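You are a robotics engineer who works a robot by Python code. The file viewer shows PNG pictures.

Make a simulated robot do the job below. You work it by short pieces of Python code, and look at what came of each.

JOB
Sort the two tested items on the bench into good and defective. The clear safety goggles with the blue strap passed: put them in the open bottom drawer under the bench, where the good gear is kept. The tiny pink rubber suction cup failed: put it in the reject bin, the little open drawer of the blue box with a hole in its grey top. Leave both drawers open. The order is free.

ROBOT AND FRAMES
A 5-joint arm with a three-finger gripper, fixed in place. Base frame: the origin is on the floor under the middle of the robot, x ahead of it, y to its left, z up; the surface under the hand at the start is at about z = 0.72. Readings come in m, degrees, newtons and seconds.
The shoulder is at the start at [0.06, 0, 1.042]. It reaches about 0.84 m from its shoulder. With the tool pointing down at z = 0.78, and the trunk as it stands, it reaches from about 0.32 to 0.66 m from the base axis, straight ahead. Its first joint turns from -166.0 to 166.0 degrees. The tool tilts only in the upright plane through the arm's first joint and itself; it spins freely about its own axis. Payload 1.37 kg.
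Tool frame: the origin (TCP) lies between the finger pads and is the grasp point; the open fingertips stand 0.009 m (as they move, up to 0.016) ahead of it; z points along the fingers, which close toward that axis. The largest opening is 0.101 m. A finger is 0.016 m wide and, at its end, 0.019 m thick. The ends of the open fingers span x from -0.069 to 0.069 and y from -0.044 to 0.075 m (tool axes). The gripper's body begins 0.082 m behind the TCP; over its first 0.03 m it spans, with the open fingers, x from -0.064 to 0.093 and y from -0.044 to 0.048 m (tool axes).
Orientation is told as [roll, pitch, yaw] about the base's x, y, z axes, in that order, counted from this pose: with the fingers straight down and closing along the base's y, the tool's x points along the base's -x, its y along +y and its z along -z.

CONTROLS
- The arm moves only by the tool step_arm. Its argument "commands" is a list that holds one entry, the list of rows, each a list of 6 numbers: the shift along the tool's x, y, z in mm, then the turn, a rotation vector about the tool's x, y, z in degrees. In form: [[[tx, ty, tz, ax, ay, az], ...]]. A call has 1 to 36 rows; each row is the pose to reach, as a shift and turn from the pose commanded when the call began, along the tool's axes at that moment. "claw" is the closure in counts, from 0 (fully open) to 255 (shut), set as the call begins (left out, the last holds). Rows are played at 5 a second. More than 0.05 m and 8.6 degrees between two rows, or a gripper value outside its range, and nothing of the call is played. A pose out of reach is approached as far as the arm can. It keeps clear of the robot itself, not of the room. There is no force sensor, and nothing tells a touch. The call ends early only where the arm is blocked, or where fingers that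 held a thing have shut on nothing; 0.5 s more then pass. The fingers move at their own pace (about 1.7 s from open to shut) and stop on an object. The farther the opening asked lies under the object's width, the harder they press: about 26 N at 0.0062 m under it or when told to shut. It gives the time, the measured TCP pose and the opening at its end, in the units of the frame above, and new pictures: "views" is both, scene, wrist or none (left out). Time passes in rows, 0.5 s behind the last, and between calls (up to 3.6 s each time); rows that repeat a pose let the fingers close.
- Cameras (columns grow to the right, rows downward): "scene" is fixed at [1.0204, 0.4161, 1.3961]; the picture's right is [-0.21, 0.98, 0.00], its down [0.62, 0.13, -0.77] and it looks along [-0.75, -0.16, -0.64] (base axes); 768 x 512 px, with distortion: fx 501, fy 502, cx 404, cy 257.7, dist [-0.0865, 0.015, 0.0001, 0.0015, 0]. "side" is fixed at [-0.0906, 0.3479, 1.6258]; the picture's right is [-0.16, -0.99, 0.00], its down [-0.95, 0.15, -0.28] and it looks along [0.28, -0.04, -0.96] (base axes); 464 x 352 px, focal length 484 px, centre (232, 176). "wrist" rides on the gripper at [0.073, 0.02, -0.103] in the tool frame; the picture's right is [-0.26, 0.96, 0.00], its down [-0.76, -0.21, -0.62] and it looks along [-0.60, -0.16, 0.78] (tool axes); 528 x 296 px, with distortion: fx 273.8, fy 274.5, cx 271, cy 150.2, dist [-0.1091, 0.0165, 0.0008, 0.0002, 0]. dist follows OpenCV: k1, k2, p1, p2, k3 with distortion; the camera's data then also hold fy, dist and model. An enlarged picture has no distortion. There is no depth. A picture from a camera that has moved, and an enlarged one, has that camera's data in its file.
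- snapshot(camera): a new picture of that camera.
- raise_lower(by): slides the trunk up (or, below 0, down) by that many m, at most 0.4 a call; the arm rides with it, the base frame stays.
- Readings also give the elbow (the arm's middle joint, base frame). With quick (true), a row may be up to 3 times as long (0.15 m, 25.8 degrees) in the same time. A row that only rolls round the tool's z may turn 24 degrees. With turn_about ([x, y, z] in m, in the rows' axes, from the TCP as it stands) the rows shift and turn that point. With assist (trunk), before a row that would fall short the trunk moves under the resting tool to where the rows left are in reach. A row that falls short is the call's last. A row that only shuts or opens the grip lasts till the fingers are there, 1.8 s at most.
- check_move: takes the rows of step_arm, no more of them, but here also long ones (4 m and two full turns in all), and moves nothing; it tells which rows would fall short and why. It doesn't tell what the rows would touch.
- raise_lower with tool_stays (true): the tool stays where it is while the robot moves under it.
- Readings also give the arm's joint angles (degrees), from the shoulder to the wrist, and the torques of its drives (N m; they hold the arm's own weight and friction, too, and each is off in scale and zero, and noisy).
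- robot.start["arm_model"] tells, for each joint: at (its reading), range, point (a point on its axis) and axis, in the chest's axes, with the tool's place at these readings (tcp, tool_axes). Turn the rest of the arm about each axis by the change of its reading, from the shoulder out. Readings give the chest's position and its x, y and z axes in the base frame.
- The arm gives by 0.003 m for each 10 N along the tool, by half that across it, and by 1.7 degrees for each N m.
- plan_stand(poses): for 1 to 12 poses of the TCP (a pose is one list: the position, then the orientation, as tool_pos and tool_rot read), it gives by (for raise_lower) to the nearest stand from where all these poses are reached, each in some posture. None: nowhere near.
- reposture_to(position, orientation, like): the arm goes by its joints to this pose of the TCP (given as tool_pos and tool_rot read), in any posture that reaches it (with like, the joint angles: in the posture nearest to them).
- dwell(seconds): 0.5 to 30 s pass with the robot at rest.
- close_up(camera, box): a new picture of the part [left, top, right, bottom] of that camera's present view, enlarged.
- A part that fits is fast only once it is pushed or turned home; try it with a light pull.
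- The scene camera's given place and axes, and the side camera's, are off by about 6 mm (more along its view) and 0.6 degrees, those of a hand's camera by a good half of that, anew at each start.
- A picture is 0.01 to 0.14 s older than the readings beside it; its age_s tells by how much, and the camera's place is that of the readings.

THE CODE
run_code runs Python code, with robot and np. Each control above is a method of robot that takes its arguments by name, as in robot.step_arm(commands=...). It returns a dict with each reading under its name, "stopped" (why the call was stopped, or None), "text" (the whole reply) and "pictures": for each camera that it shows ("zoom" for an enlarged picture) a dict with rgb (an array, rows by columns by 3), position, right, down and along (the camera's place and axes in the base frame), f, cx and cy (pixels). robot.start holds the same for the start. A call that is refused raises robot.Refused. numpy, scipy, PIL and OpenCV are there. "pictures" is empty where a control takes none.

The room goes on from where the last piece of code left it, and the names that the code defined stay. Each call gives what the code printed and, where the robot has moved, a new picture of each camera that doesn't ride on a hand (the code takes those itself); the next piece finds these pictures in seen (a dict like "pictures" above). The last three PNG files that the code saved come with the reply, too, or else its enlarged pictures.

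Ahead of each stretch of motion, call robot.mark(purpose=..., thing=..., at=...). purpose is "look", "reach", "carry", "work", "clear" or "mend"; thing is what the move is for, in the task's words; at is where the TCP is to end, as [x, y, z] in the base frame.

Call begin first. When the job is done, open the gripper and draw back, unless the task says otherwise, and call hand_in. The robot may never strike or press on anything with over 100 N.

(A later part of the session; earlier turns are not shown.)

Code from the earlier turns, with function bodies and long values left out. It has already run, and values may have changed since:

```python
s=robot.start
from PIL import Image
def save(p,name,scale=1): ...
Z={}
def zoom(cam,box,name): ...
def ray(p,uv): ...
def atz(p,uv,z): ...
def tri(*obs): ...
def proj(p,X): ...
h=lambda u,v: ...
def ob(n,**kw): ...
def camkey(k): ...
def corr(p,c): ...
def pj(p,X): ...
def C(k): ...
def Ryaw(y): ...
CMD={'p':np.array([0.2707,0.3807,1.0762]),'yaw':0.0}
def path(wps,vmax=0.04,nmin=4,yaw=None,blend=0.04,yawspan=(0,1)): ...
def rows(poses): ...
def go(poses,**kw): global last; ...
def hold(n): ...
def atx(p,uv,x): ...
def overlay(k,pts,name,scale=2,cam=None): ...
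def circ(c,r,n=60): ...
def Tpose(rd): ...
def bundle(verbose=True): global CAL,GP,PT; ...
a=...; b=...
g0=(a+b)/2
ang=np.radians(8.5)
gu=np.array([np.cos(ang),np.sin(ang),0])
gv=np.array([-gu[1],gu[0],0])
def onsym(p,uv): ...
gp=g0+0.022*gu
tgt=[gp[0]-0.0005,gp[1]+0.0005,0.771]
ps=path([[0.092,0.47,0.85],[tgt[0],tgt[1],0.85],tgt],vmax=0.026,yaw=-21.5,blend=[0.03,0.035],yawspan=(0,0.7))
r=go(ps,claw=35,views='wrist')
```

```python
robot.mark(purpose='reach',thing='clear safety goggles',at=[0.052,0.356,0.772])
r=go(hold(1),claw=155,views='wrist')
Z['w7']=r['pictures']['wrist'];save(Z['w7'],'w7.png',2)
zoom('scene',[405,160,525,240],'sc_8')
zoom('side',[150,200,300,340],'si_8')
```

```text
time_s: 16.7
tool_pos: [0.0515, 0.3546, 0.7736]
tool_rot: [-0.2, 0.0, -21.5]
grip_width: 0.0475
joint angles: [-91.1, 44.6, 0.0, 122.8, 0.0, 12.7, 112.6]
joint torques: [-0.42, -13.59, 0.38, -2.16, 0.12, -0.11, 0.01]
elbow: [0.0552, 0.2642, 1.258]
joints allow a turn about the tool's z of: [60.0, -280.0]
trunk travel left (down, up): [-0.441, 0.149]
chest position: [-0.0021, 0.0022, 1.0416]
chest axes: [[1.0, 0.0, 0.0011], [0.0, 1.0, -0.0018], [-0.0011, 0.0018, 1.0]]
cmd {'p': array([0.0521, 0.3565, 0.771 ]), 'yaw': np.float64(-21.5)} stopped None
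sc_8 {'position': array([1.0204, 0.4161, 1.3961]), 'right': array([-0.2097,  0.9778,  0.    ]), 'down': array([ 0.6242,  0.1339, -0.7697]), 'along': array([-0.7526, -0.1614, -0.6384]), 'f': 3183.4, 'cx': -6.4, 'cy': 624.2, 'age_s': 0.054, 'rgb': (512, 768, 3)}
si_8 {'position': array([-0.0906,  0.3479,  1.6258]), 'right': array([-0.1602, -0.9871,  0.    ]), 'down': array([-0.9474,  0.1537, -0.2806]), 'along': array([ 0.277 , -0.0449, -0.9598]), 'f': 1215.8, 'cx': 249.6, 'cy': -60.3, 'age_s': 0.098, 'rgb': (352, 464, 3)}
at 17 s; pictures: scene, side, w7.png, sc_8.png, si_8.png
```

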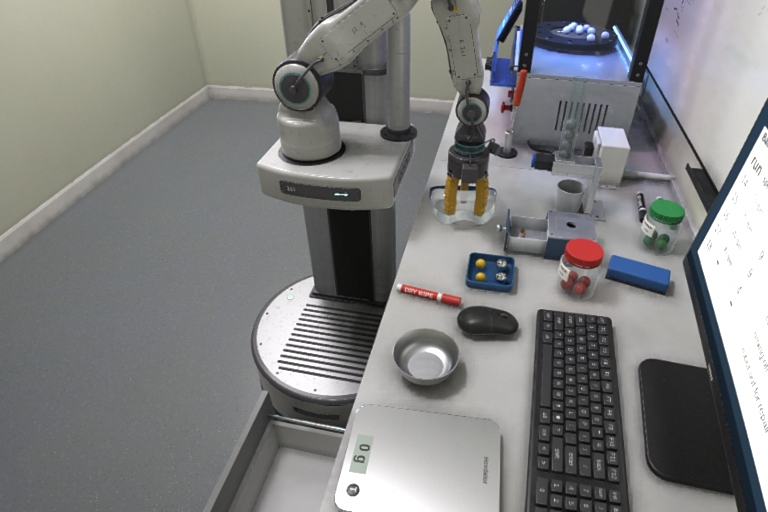

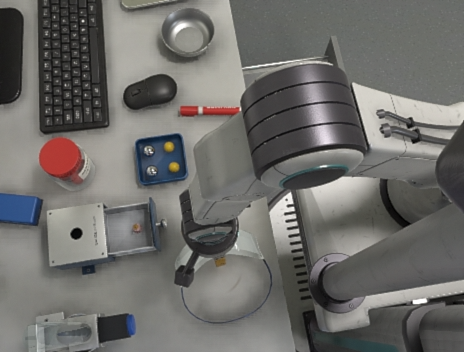

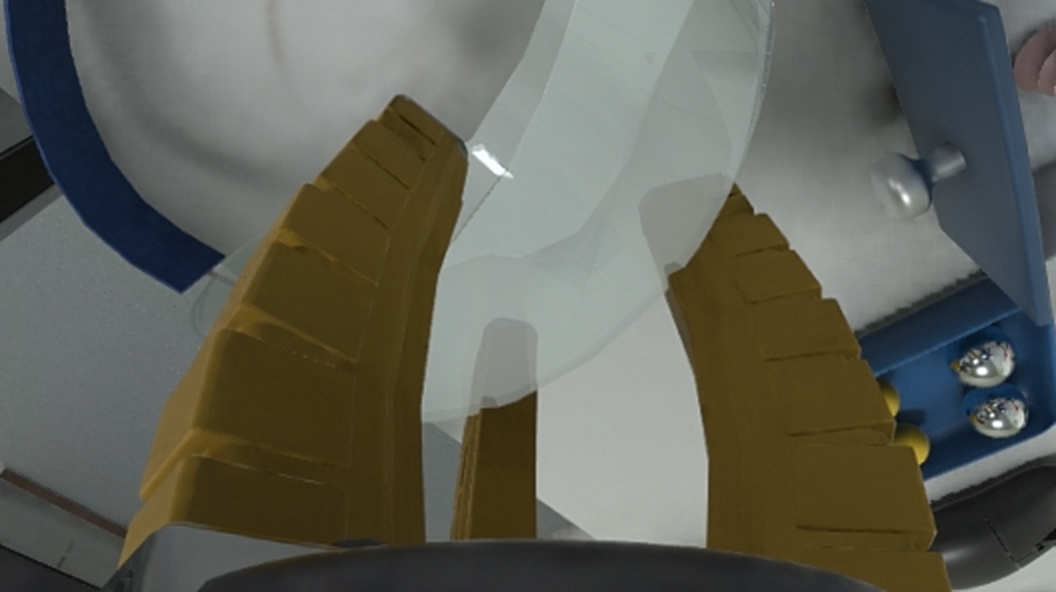

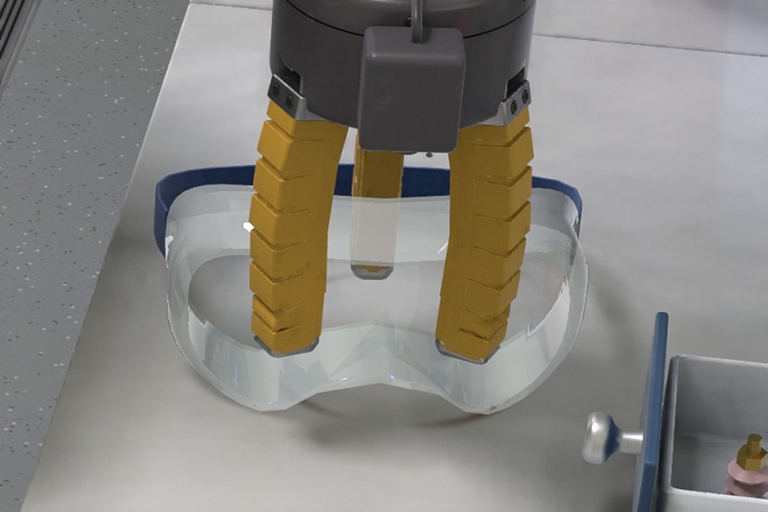

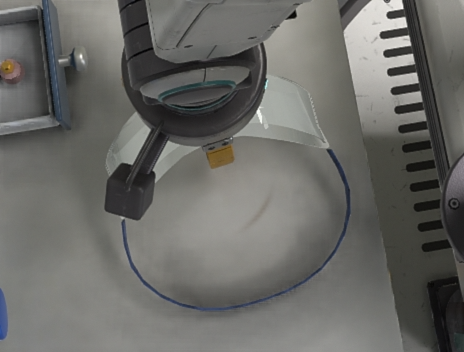

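```python
p0=CMD['p'].copy()
ps=path([[p0[0],p0[1],0.875],[0.37,0.34,0.875],[0.555,0.04,0.875],[0.555,0.04,0.70]],vmax=0.04,blend=[0.07,0.12,0.07])
print(len(ps),robot.check_move(commands=[rows(ps)])['text'])
print(robot.check_move(commands=[rows(ps+[(np.array([0.555,0.04,0.51]),-21.5)])])['text'])
for p,y in ps: print(p)
si0=corr(s['pictures']['side'],CAL[1])
print([atz(si0,(u/2.5,v/2.5),0.86) for u,v in [(735,410),(860,340),(1000,316)]])
```

```text
26 every row is in reach
every row is in reach
[0.0521 0.3565 0.7756]
[0.0521 0.3565 0.7937]
[0.0536 0.3564 0.824 ]
[0.0697 0.3556 0.8575]
[0.1041 0.3538 0.8736]
[0.1427 0.3518 0.875 ]
[0.1814 0.3498 0.875 ]
[0.2201 0.3478 0.875 ]
[0.2587 0.3456 0.875 ]
[0.2969 0.3396 0.875 ]
[0.3336 0.3273 0.875 ]
[0.3674 0.3085 0.875 ]
[0.3971 0.2837 0.875 ]
[0.422  0.2542 0.875 ]
[0.443  0.2216 0.875 ]
[0.4633 0.1887 0.875 ]
[0.4836 0.1557 0.875 ]
[0.504  0.1227 0.875 ]
[0.5243 0.0898 0.8744]
[0.5432 0.0591 0.8618]
[0.5536 0.0423 0.8294]
[0.555  0.04   0.7909]
[0.555  0.04   0.7531]
[0.555  0.04   0.7227]
[0.555  0.04   0.7046]
[0.555 0.04  0.7  ]
[array([0.1419, 0.2018, 0.86  ]), array([0.1775, 0.1085, 0.86  ]), array([0.1797, 0.0103, 0.86  ])]
at 17 s; pictures: scene, side
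```

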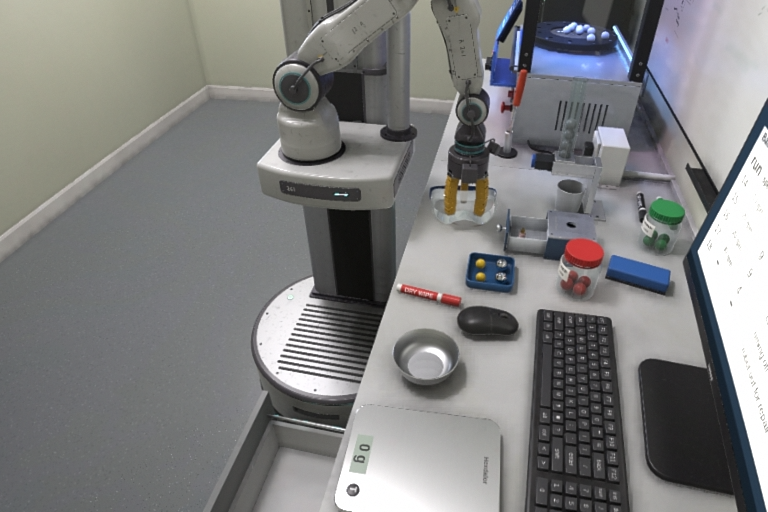

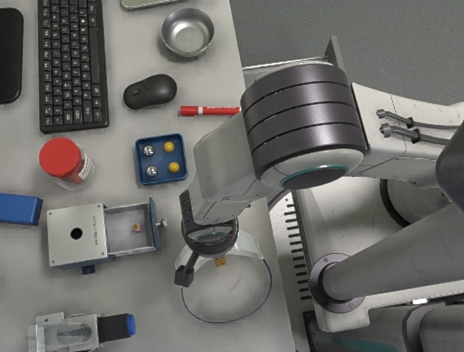

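```python
robot.mark(purpose='carry',thing='clear safety goggles',at=[0.555,0.04,0.14])
r=go(ps,views='wrist'); r8=r
Z['w8']=r['pictures']['wrist'];save(Z['w8'],'w8.png',2)
zoom('wrist',[150,0,430,157],'w8a'); save(Z['w8a'],'w8a.png',2)
```

```text
time_s: 19.1
tool_pos: [0.2952, 0.336, 0.8757]
tool_rot: [-0.3, 0.0, -21.4]
grip_width: 0.0386
joint angles: [-54.9, 34.9, 0.0, 107.6, 0.0, 37.7, 76.3]
joint torques: [-1.19, -14.71, 0.62, -3.64, 0.12, -0.14, -0.01]
elbow: [0.1866, 0.1837, 1.3004]
joints allow a turn about the tool's z of: [90.0, -240.0]
trunk travel left (down, up): [-0.441, 0.149]
chest position: [-0.0003, 0.0021, 1.0421]
chest axes: [[1.0, 0.0001, 0.0001], [-0.0001, 1.0, -0.0016], [-0.0001, 0.0016, 1.0]]
stopped in row 11: the held thing left the tool; the commanded pose is now the measured one
cmd {'p': array([0.555, 0.04 , 0.7  ]), 'yaw': np.float64(-21.5)} stopped stopped in row 11: the held thing left the tool; the commanded pose is now the measured one
w8a {'position': array([0.2345, 0.3831, 0.9775]), 'right': array([ 0.5983,  0.8013, -0.0027]), 'down': array([ 0.6283, -0.4671,  0.6221]), 'along': array([ 0.4972, -0.374 , -0.7829]), 'f': 481.0, 'cx': 226.1, 'cy': 283.9, 'age_s': 0.05, 'rgb': (296, 528, 3)}
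at 19 s; pictures: scene, side, w8.png, w8a.png
```

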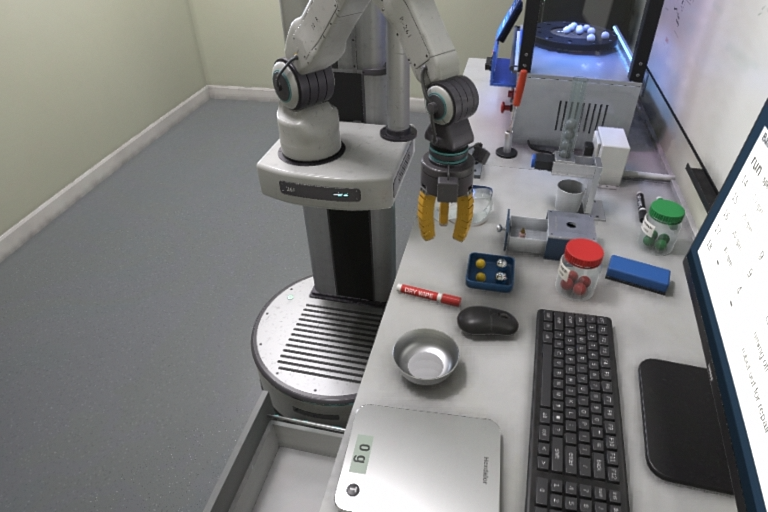

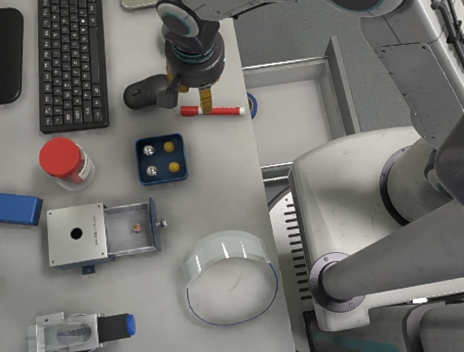

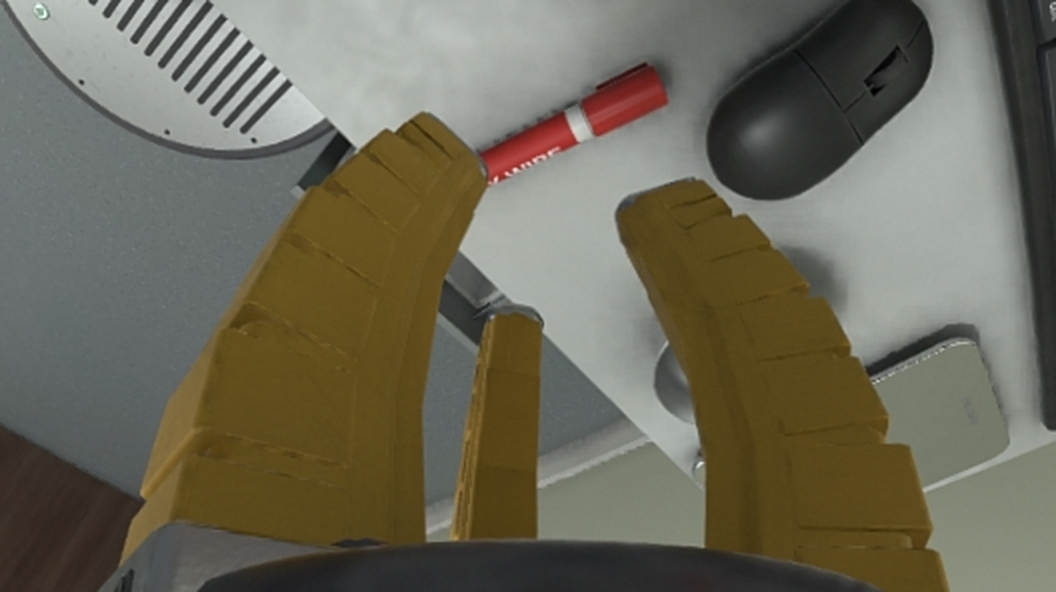

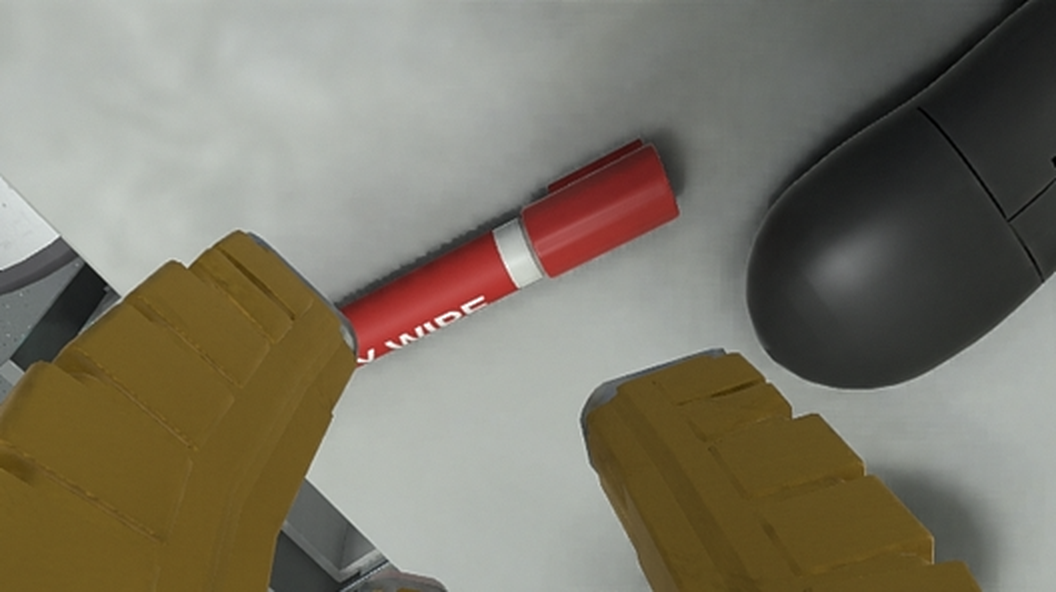

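```python
CMD['p']=np.array(r8['tool_pos']);CMD['yaw']=r8['tool_rot'][2]
T7=np.array([0.0515,0.3546,0.7736])
def uvrel(X): return np.array([(X-T7)@gu,(X-T7)@gv,X[2]-T7[2]]).round(4)*1000
for k,L in [('w6',[(520,390),(590,347),(660,275),(740,160),(440,250),(500,165),(555,40)]),('w7',[(540,390),(590,357),(665,290),(738,180),(455,235),(500,170),(545,85),(578,0)])]:
    print(k,[uvrel(atz(C(k),h(*uv),0.793))[:2] for uv in L])
print('inner tip',[(uvrel(x[0]),x[1]) for x in [tri((C('w7'),h(463,143)),(C('sc_8'),(391,272)))]])
print('right tip',[(uvrel(x[0]),x[1]) for x in [tri((C('w7'),h(722,178)),(C('sc_8'),(500,347)))]])
print('far tip',[(uvrel(x[0]),x[1]) for x in [tri((C('w7'),h(533,328)),(C('sc_8'),(317,345)))]])
im=Image.fromarray(Z['w7']['rgb']).crop((170,20,420,240)).resize((1000,880),Image.LANCZOS);im.save('w7z.png')
zoom('side',[160,215,310,335],'si_9');save(Z['si_9'],'si_9.png',2)
zoom('scene',[424,178,504,231],'sc_9')
```

```text
w6 [array([ 10.7, -15.1]), array([12.1,  4.8]), array([ 7.8, 26.5]), array([-1.3, 50.5]), array([-25.3,   1.8]), array([-28.6,  21.8]), array([-36.1,  41.8])]
w7 [array([ 14.5, -14.1]), array([14.8,  0.8]), array([11.7, 23.2]), array([ 1.8, 46.4]), array([-25. ,   4.2]), array([-27.8,  19.2]), array([-32.4,  34.3]), array([-37.6,  46.1])]
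inner tip [(array([-29.2,   5.7, -13.3]), [0.00026638887320307506, 0.0002663888732031391])]
right tip [(array([ 18.9,  42.2, -12.9]), [0.0004179060750587279, 0.00041790607505878314])]
far tip [(array([ 20.3, -22.5, -13.5]), [0.0004396920948642912, 0.00043969209486424763])]
si_9 {'position': array([-0.0906,  0.3479,  1.6258]), 'right': array([-0.1602, -0.9871,  0.    ]), 'down': array([-0.9474,  0.1537, -0.2806]), 'along': array([ 0.277 , -0.0449, -0.9598]), 'f': 1418.4, 'cx': 223.2, 'cy': -114.4, 'age_s': 0.047, 'rgb': (352, 464, 3)}
sc_9 {'position': array([1.0204, 0.4161, 1.3961]), 'right': array([-0.2097,  0.9778,  0.    ]), 'down': array([ 0.6242,  0.1339, -0.7697]), 'along': array([-0.7526, -0.1614, -0.6384]), 'f': 4780.5, 'cx': -190.8, 'cy': 764.2, 'age_s': 0.069, 'rgb': (512, 768, 3)}
at 19 s; pictures: w7z.png, si_9.png, sc_9.png
```

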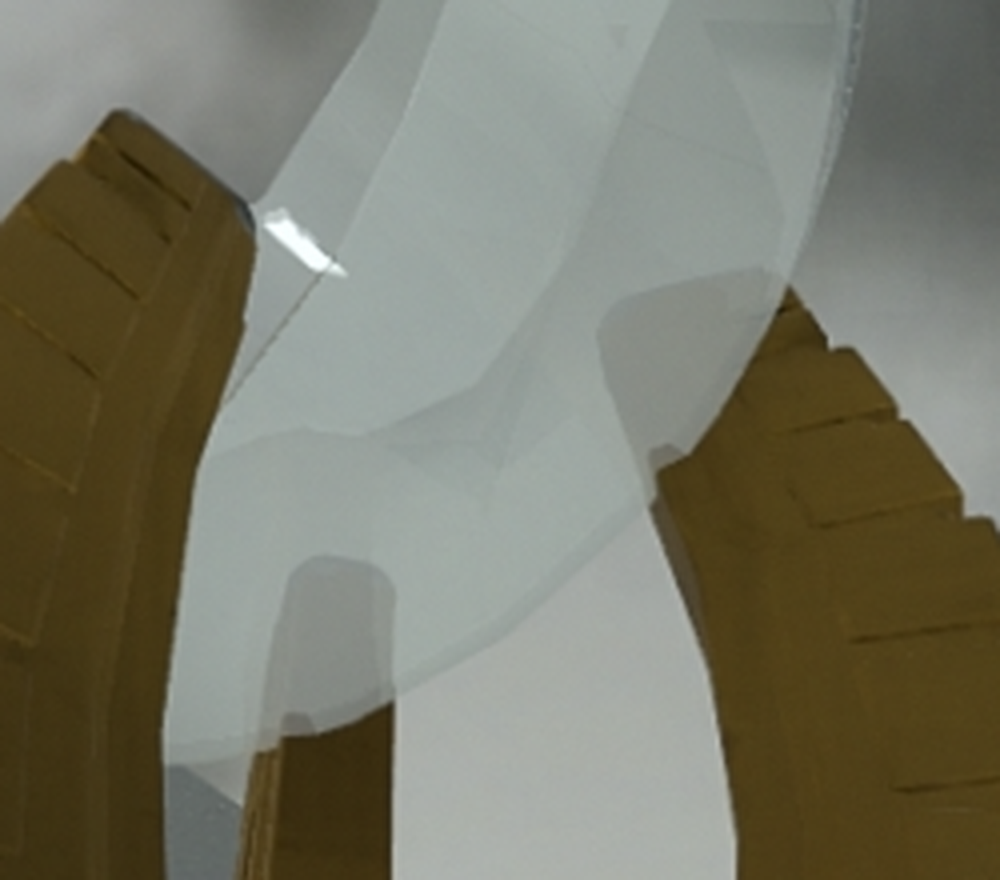

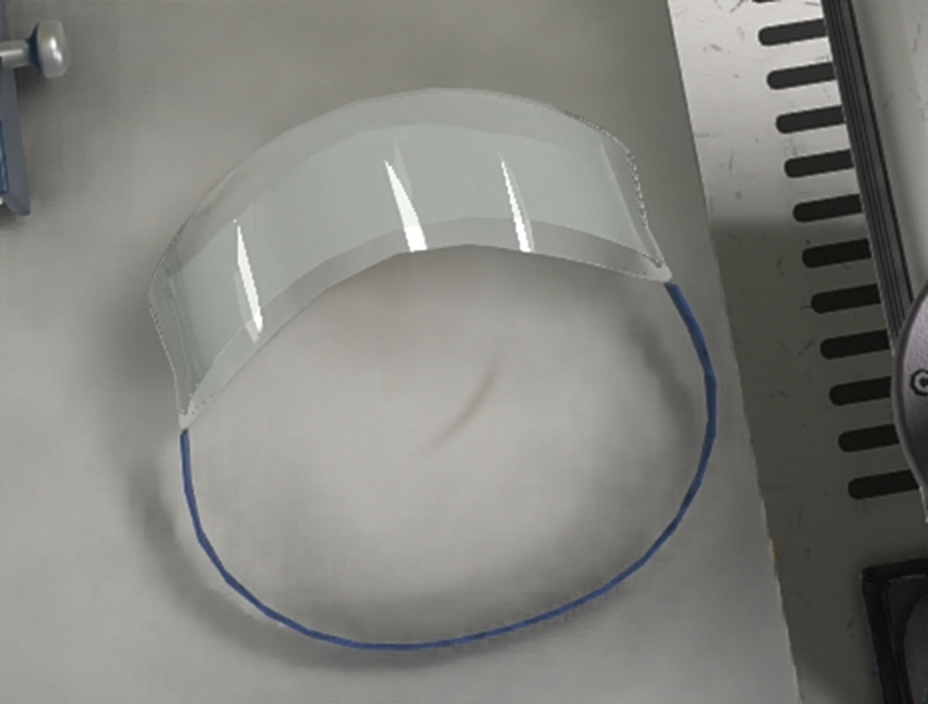

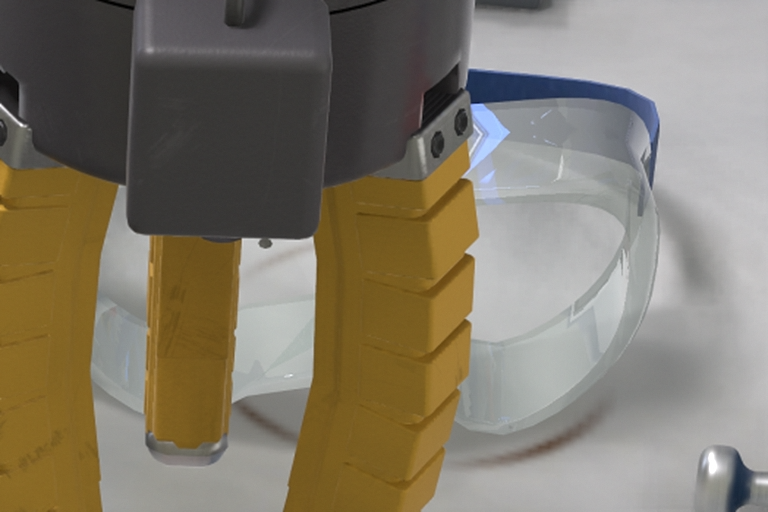

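```python
z=0.76
a,b,c,d=[atz(C('si_9'),h(*uv),z) for uv in [(149,292),(632,153),(184,428),(670,281)]]
a1,a2=np.degrees(np.arctan2((b-a)[0],(a-b)[1])),np.degrees(np.arctan2((d-c)[0],(c-d)[1]))
print((a+b)/2,(c+d)/2,a1,a2)
g0=(a+b)/2; angd=(a1+a2)/2; ang=np.radians(angd); gu=np.array([np.cos(ang),np.sin(ang),0]); gv=np.array([-gu[1],gu[0],0])
gp=g0+0.020*gu
tgt=[gp[0]+0.0005,gp[1]+0.0015,0.7415]; print(tgt)
assert abs(angd-7)<4 and np.linalg.norm(g0[:2]-[0.028,0.343])<0.008
_go=go
def go(poses,**kw):
    r=_go(poses,**kw)
    if r['stopped']: CMD['p']=np.array(r['tool_pos']);CMD['yaw']=r['tool_rot'][2]
    return r
robot.mark(purpose='mend',thing='clear safety goggles',at=[float(gp[0]),float(gp[1]),0.743])
ps=path([[tgt[0],tgt[1],0.86],tgt],vmax=0.03,yaw=angd-30,blend=0.04,yawspan=(0,0.6))
r=go(ps,claw=0,views='wrist')
Z['w9']=r['pictures']['wrist'];save(Z['w9'],'w9.png',2)
zoom('scene',[400,165,520,245],'sc_10')
```

```text
[0.0287 0.3405 0.76  ] [-0.0119  0.3357  0.76  ] 6.935698832528697 7.4731254139848105
[np.float64(0.04905009226142312), np.float64(0.3445010133691521), 0.7415]
time_s: 22.5
tool_pos: [0.048, 0.3453, 0.7422]
tool_rot: [-0.2, -0.2, -22.7]
grip_width: 0.0984
joint angles: [-91.7, 49.4, 0.0, 124.0, 0.0, 6.8, 114.4]
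joint torques: [-0.39, -14.97, 0.41, -1.26, 0.09, -0.11, 0.03]
elbow: [0.0524, 0.2812, 1.2363]
joints allow a turn about the tool's z of: [50.0, -280.0]
trunk travel left (down, up): [-0.441, 0.149]
chest position: [-0.0007, 0.0018, 1.0418]
chest axes: [[1.0, 0.0, 0.0012], [0.0, 1.0, -0.0019], [-0.0012, 0.0019, 1.0]]
cmd {'p': array([0.0491, 0.3445, 0.7415]), 'yaw': np.float64(-22.795587876743248)} stopped None
sc_10 {'position': array([1.0204, 0.4161, 1.3961]), 'right': array([-0.2097,  0.9778,  0.    ]), 'down': array([ 0.6242,  0.1339, -0.7697]), 'along': array([-0.7526, -0.1614, -0.6384]), 'f': 3184.6, 'cx': 25.7, 'cy': 592.5, 'age_s': 0.093, 'rgb': (512, 768, 3)}
at 23 s; pictures: scene, side, w9.png, sc_10.png
```

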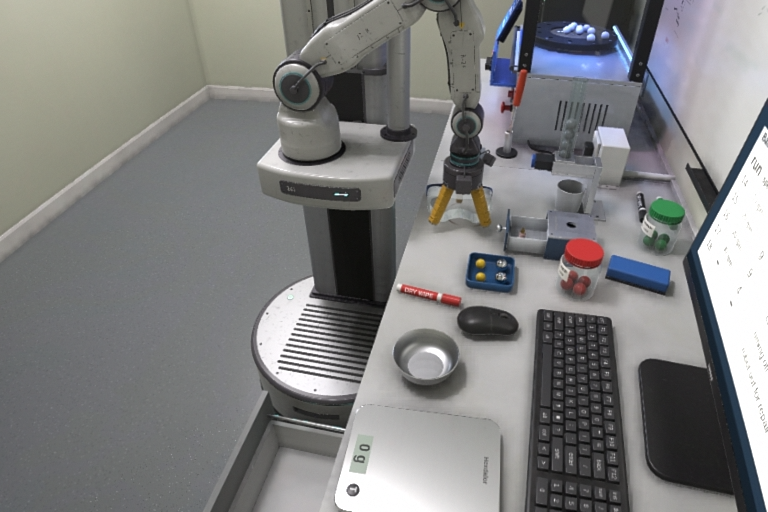

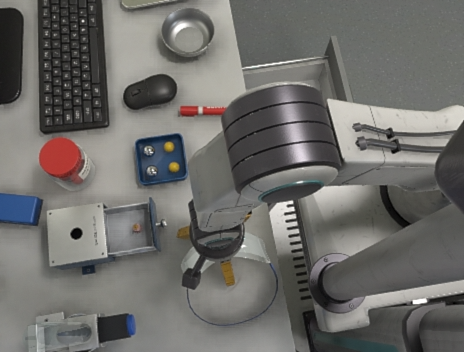

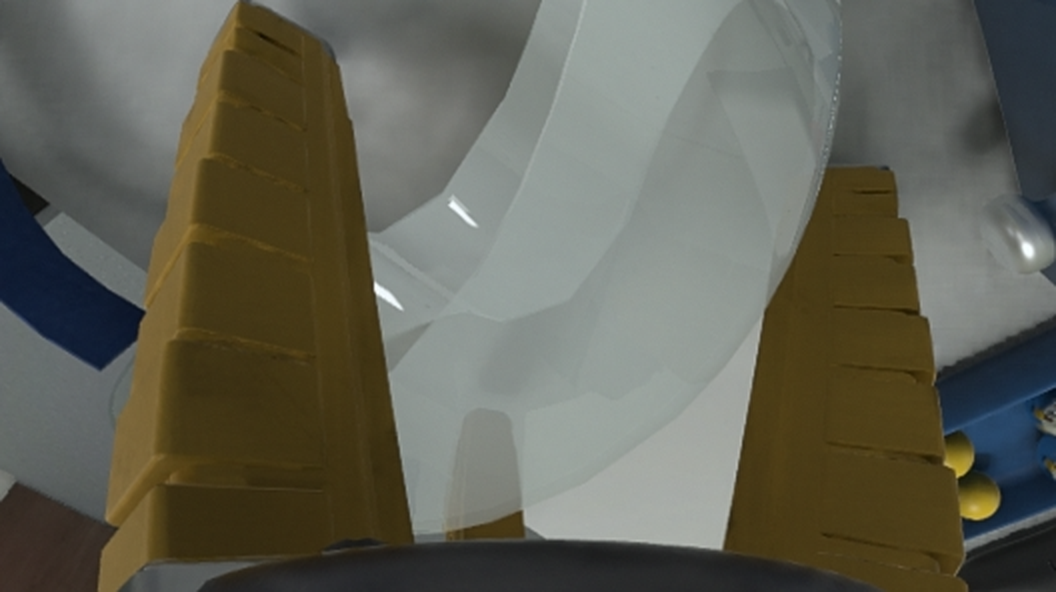

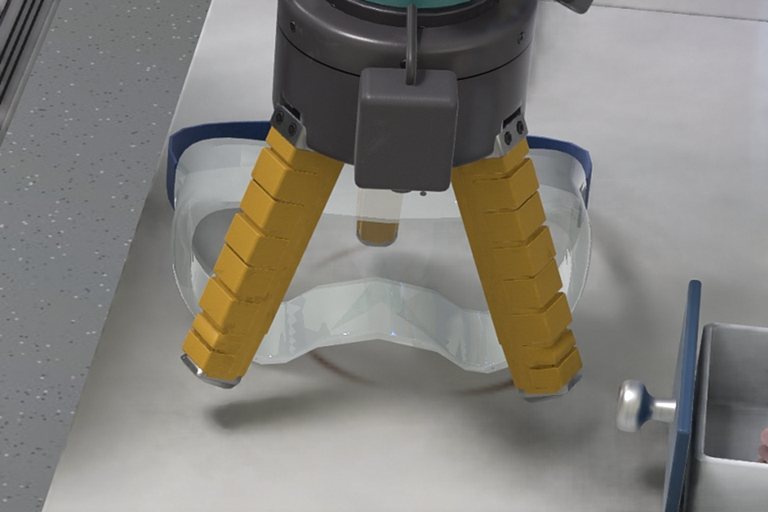

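```python
r=go(hold(2),claw=210,views='wrist')
Z['w10']=r['pictures']['wrist'];save(Z['w10'],'w10.png',2)
zoom('scene',[400,165,520,245],'sc_11')
zoom('side',[150,200,300,340],'si_11')
```

```text
time_s: 24.3
tool_pos: [0.0482, 0.345, 0.7421]
tool_rot: [-0.1, -0.1, -22.7]
grip_width: 0.0478
joint angles: [-91.7, 49.3, 0.0, 124.2, 0.0, 6.4, 114.4]
joint torques: [-0.6, -14.18, 0.53, -1.32, 0.13, -0.03, 0.04]
elbow: [0.0524, 0.2812, 1.2363]
joints allow a turn about the tool's z of: [50.0, -280.0]
trunk travel left (down, up): [-0.441, 0.149]
chest position: [-0.0006, 0.0018, 1.0419]
chest axes: [[1.0, 0.0, 0.0011], [0.0, 1.0, -0.0019], [-0.0011, 0.0019, 1.0]]
cmd {'p': array([0.0491, 0.3445, 0.7415]), 'yaw': np.float64(-22.795587876743248)} stopped None
sc_11 {'position': array([1.0204, 0.4161, 1.3961]), 'right': array([-0.2097,  0.9778,  0.    ]), 'down': array([ 0.6242,  0.1339, -0.7697]), 'along': array([-0.7526, -0.1614, -0.6384]), 'f': 3184.6, 'cx': 25.7, 'cy': 592.5, 'age_s': 0.084, 'rgb': (512, 768, 3)}
si_11 {'position': array([-0.0906,  0.3479,  1.6258]), 'right': array([-0.1602, -0.9871,  0.    ]), 'down': array([-0.9474,  0.1537, -0.2806]), 'along': array([ 0.277 , -0.0449, -0.9598]), 'f': 1215.8, 'cx': 249.6, 'cy': -60.3, 'age_s': 0.062, 'rgb': (352, 464, 3)}
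at 24 s; pictures: scene, side, w10.png, sc_11.png, si_11.png
```

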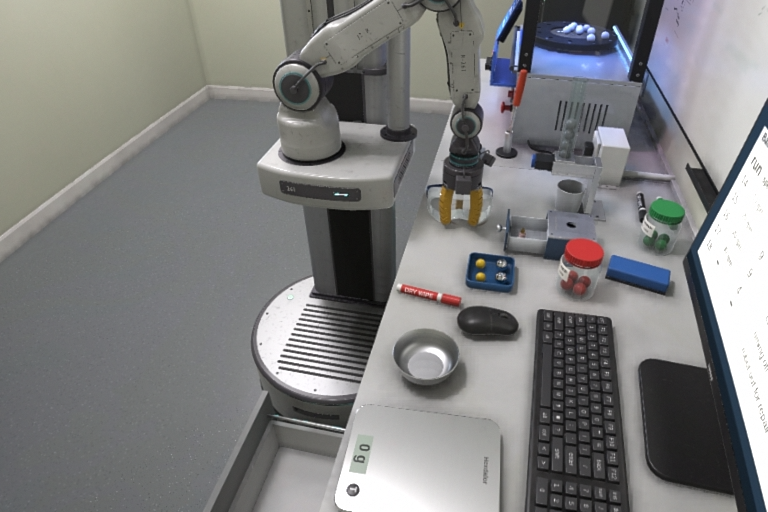

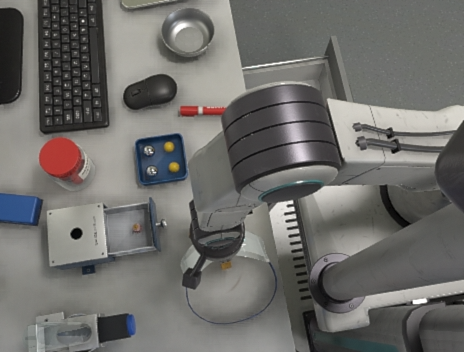

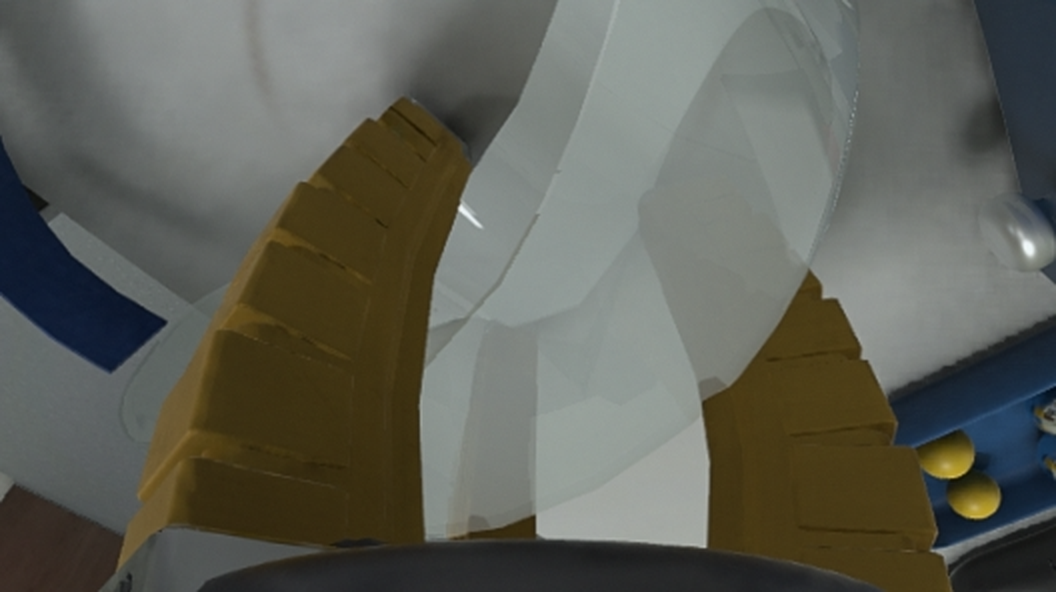

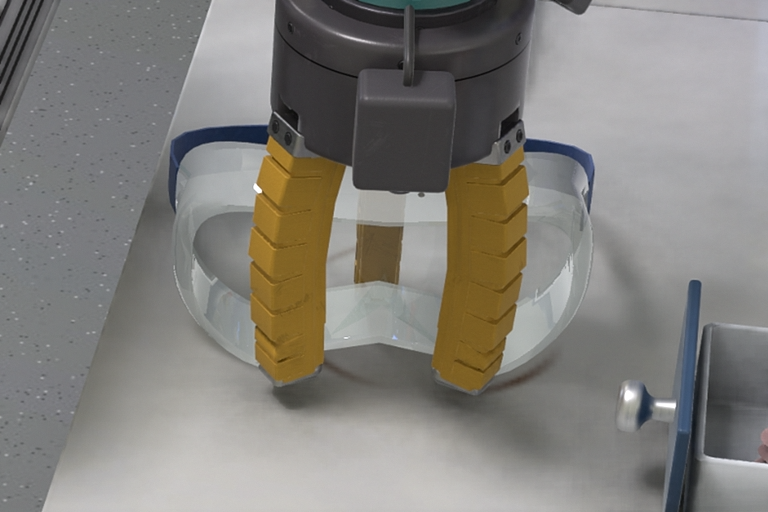

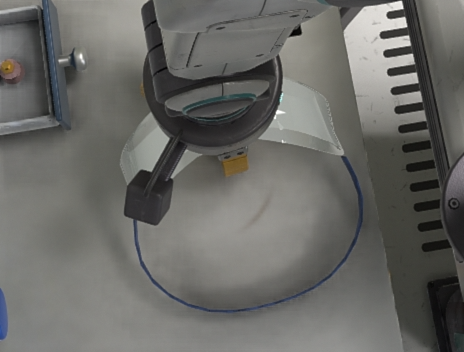

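```python
p0=CMD['p'].copy()
robot.mark(purpose='carry',thing='clear safety goggles',at=[float(p0[0]),float(p0[1]),0.80])
r=go(path([[p0[0],p0[1],0.80]],vmax=0.014),views='wrist')
Z['w11']=r['pictures']['wrist'];save(Z['w11'],'w11.png',2)
zoom('scene',[400,150,520,230],'sc_12')
```

```text
time_s: 26.4
tool_pos: [0.0486, 0.3454, 0.8016]
tool_rot: [0.1, -0.1, -22.7]
grip_width: 0.0478
joint angles: [-91.8, 39.2, 0.0, 125.5, 0.0, 15.2, 114.5]
joint torques: [-0.93, -14.3, 0.66, -2.34, 0.12, -0.11, 0.06]
elbow: [0.0515, 0.2403, 1.2846]
joints allow a turn about the tool's z of: [50.0, -280.0]
trunk travel left (down, up): [-0.441, 0.149]
chest position: [-0.0007, 0.0017, 1.0418]
chest axes: [[1.0, 0.0, 0.0011], [0.0, 1.0, -0.0019], [-0.0011, 0.0019, 1.0]]
cmd {'p': array([0.0491, 0.3445, 0.8   ]), 'yaw': np.float64(-22.795587876743248)} stopped None
sc_12 {'position': array([1.0204, 0.4161, 1.3961]), 'right': array([-0.2097,  0.9778,  0.    ]), 'down': array([ 0.6242,  0.1339, -0.7697]), 'along': array([-0.7526, -0.1614, -0.6384]), 'f': 3176.1, 'cx': 26.3, 'cy': 687.0, 'age_s': 0.058, 'rgb': (512, 768, 3)}
at 26 s; pictures: scene, side, w11.png, sc_12.png
```

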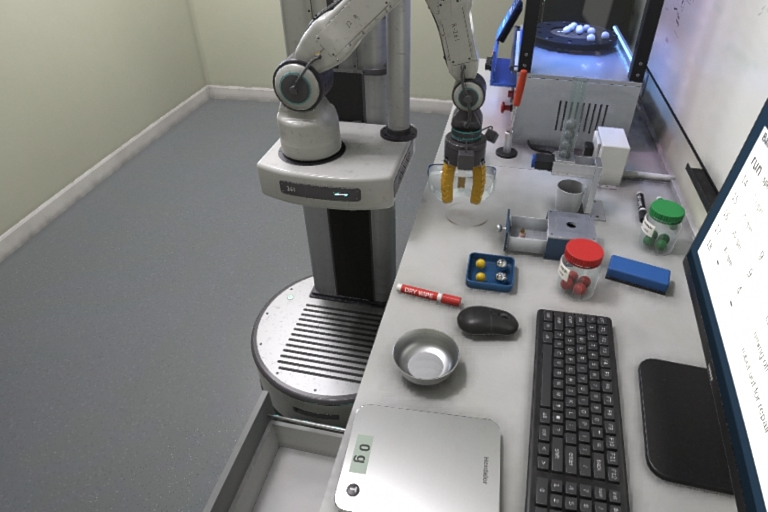

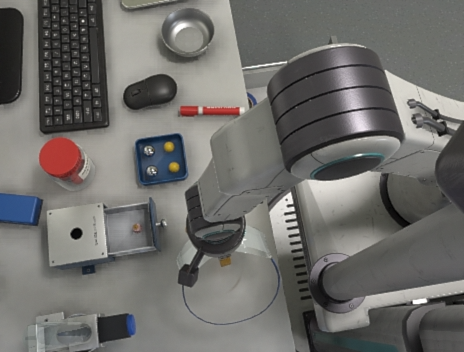

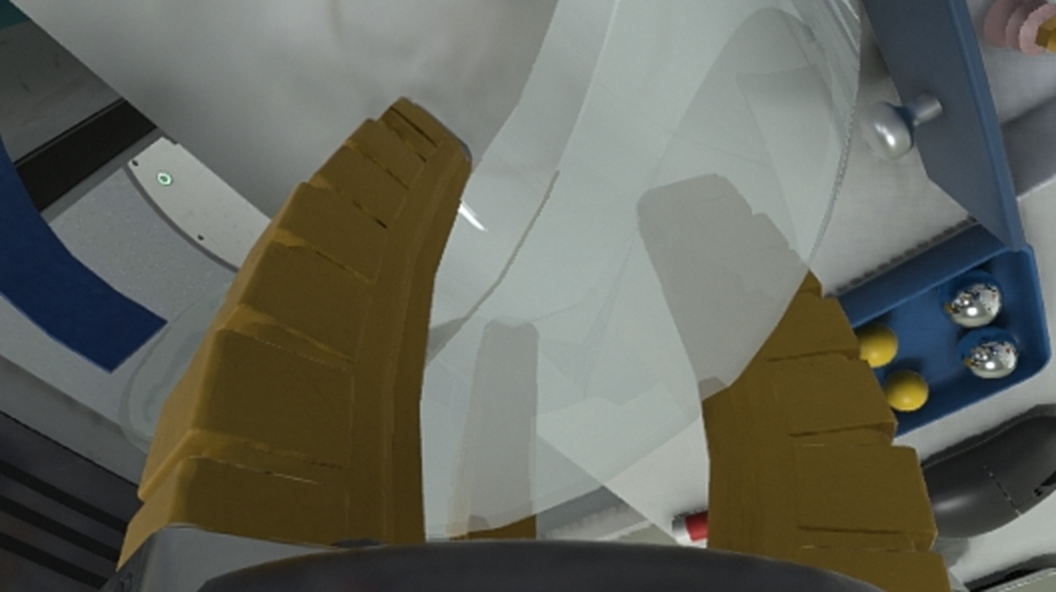

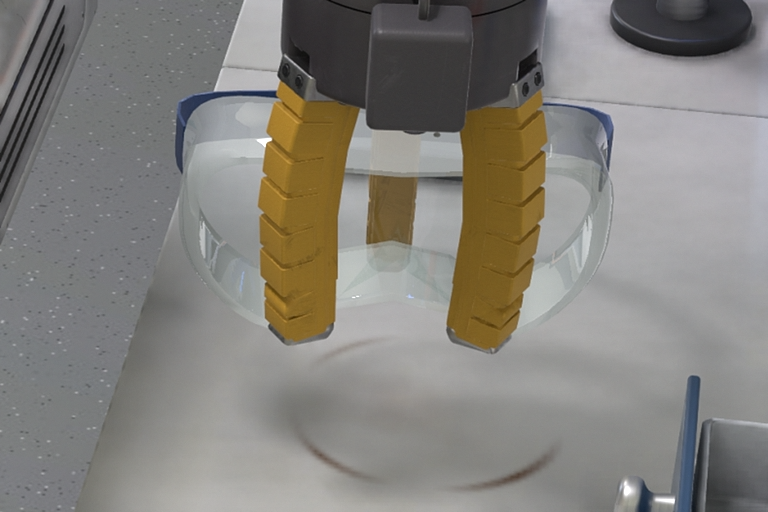

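```python
p0=CMD['p'].copy()
ps=path([[p0[0]+0.04,p0[1],0.84],[0.37,0.34,0.84],[0.555,0.04,0.84],[0.555,0.04,0.68]],vmax=0.032,blend=[0.05,0.12,0.07])
print(len(ps),robot.check_move(commands=[rows(ps)])['text'])
robot.mark(purpose='carry',thing='clear safety goggles',at=[0.555,0.04,0.11])
r=go(ps,views='wrist'); r12=r
Z['w12']=r['pictures']['wrist'];save(Z['w12'],'w12.png',2)
```

```text
29 every row is in reach
time_s: 32.7
tool_pos: [0.5554, 0.0403, 0.6803]
tool_rot: [0.1, -0.1, -22.7]
grip_width: 0.0476
joint angles: [-4.6, 70.3, 0.0, 78.7, 0.0, 30.9, 27.3]
joint torques: [-0.93, -19.71, 0.24, -3.47, 0.13, 0.04, 0.03]
elbow: [0.3923, 0.0267, 1.1236]
joints allow a turn about the tool's z of: [140.0, -200.0]
trunk travel left (down, up): [-0.441, 0.149]
chest position: [0.0006, 0.0014, 1.0432]
chest axes: [[1.0, 0.0, -0.0005], [0.0, 1.0, -0.0009], [0.0005, 0.0009, 1.0]]
cmd {'p': array([0.555, 0.04 , 0.68 ]), 'yaw': np.float64(-22.795587876743248)} stopped None
at 33 s; pictures: scene, side, w12.png
```

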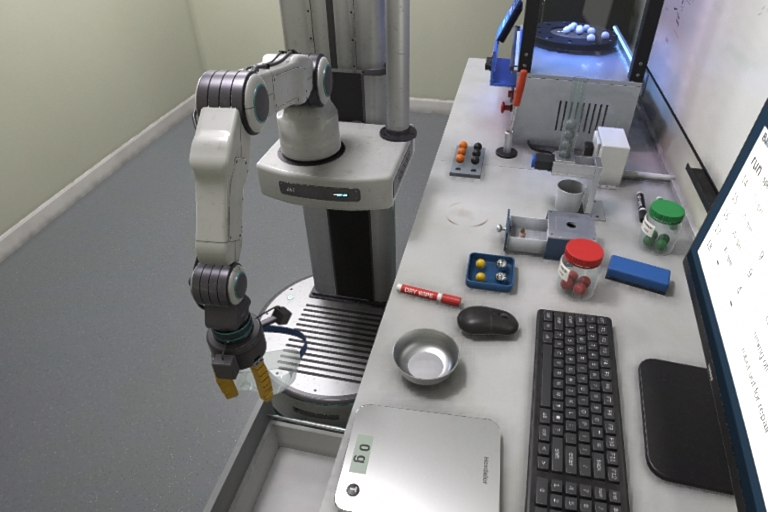

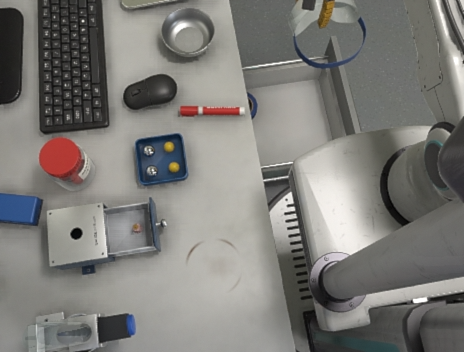

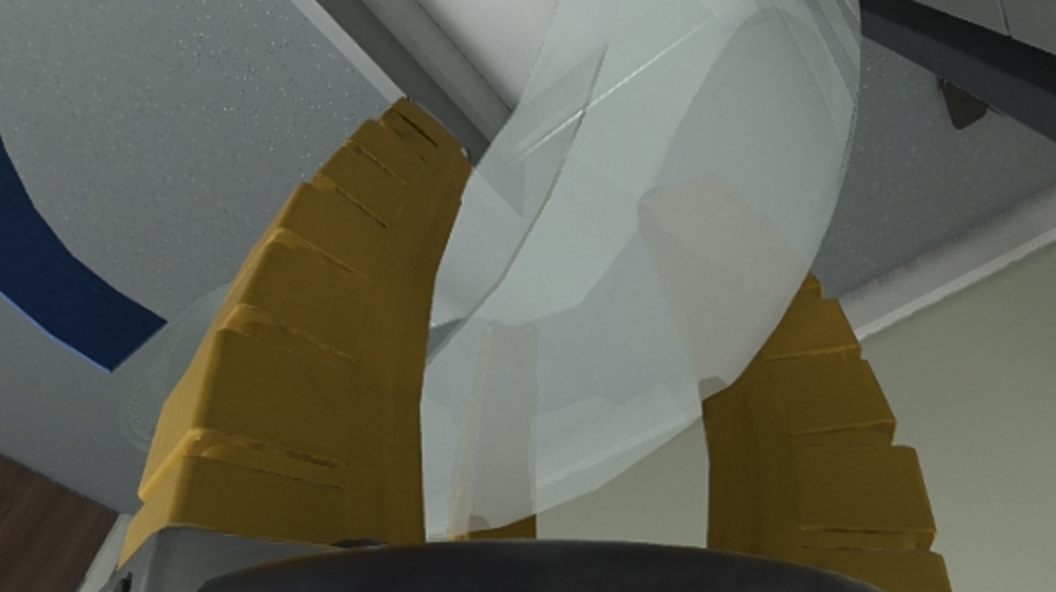

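```python
zoom('wrist',[130,0,330,112],'w12a')
print(robot.check_move(commands=[rows(path([[0.555,0.04,0.485]]))])['text'])
r=robot.raise_lower(by=-0.4); print(r['text']); r13=r
CMD['p']=CMD['p']+[0,0,-0.4]
Z['w13']=robot.snapshot(camera='wrist')['pictures']['wrist'];save(Z['w13'],'w13.png',2)
zoom('side',[220,20,400,200],'si_13');save(Z['si_13'],'si_13.png',2)
save(Z['w12a'],'w12a.png',2)
```

```text
w12a {'position': array([0.4945, 0.087 , 0.7818]), 'right': array([0.6168, 0.7871, 0.0008]), 'down': array([ 0.6158, -0.4833,  0.6222]), 'along': array([ 0.4901, -0.3832, -0.7829]), 'f': 664.5, 'cx': 372.3, 'cy': 389.0, 'age_s': 0.025, 'rgb': (296, 528, 3)}
every row is in reach
time_s: 37.7
tool_pos: [0.5555, 0.0393, 0.2812]
tool_rot: [0.1, -0.1, -22.7]
grip_width: 0.0477
joint angles: [-4.6, 70.4, 0.0, 78.5, 0.0, 31.0, 27.3]
joint torques: [-0.56, -19.28, 0.64, -3.63, 0.15, -0.09, -0.06]
elbow: [0.3887, 0.023, 0.7243]
trunk travel left (down, up): [-0.041, 0.549]
chest position: [0.0003, 0.0006, 0.6437]
chest axes: [[1.0, 0.0, -0.0005], [0.0, 1.0, -0.0008], [0.0005, 0.0008, 1.0]]
si_13 {'position': array([-0.0906,  0.3479,  1.6258]), 'right': array([-0.1602, -0.9871,  0.    ]), 'down': array([-0.9474,  0.1537, -0.2806]), 'along': array([ 0.277 , -0.0449, -0.9598]), 'f': 945.6, 'cx': 79.5, 'cy': 305.1, 'age_s': 0.085, 'rgb': (352, 464, 3)}
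at 38 s; pictures: scene, side, w13.png, si_13.png, w12a.png
```

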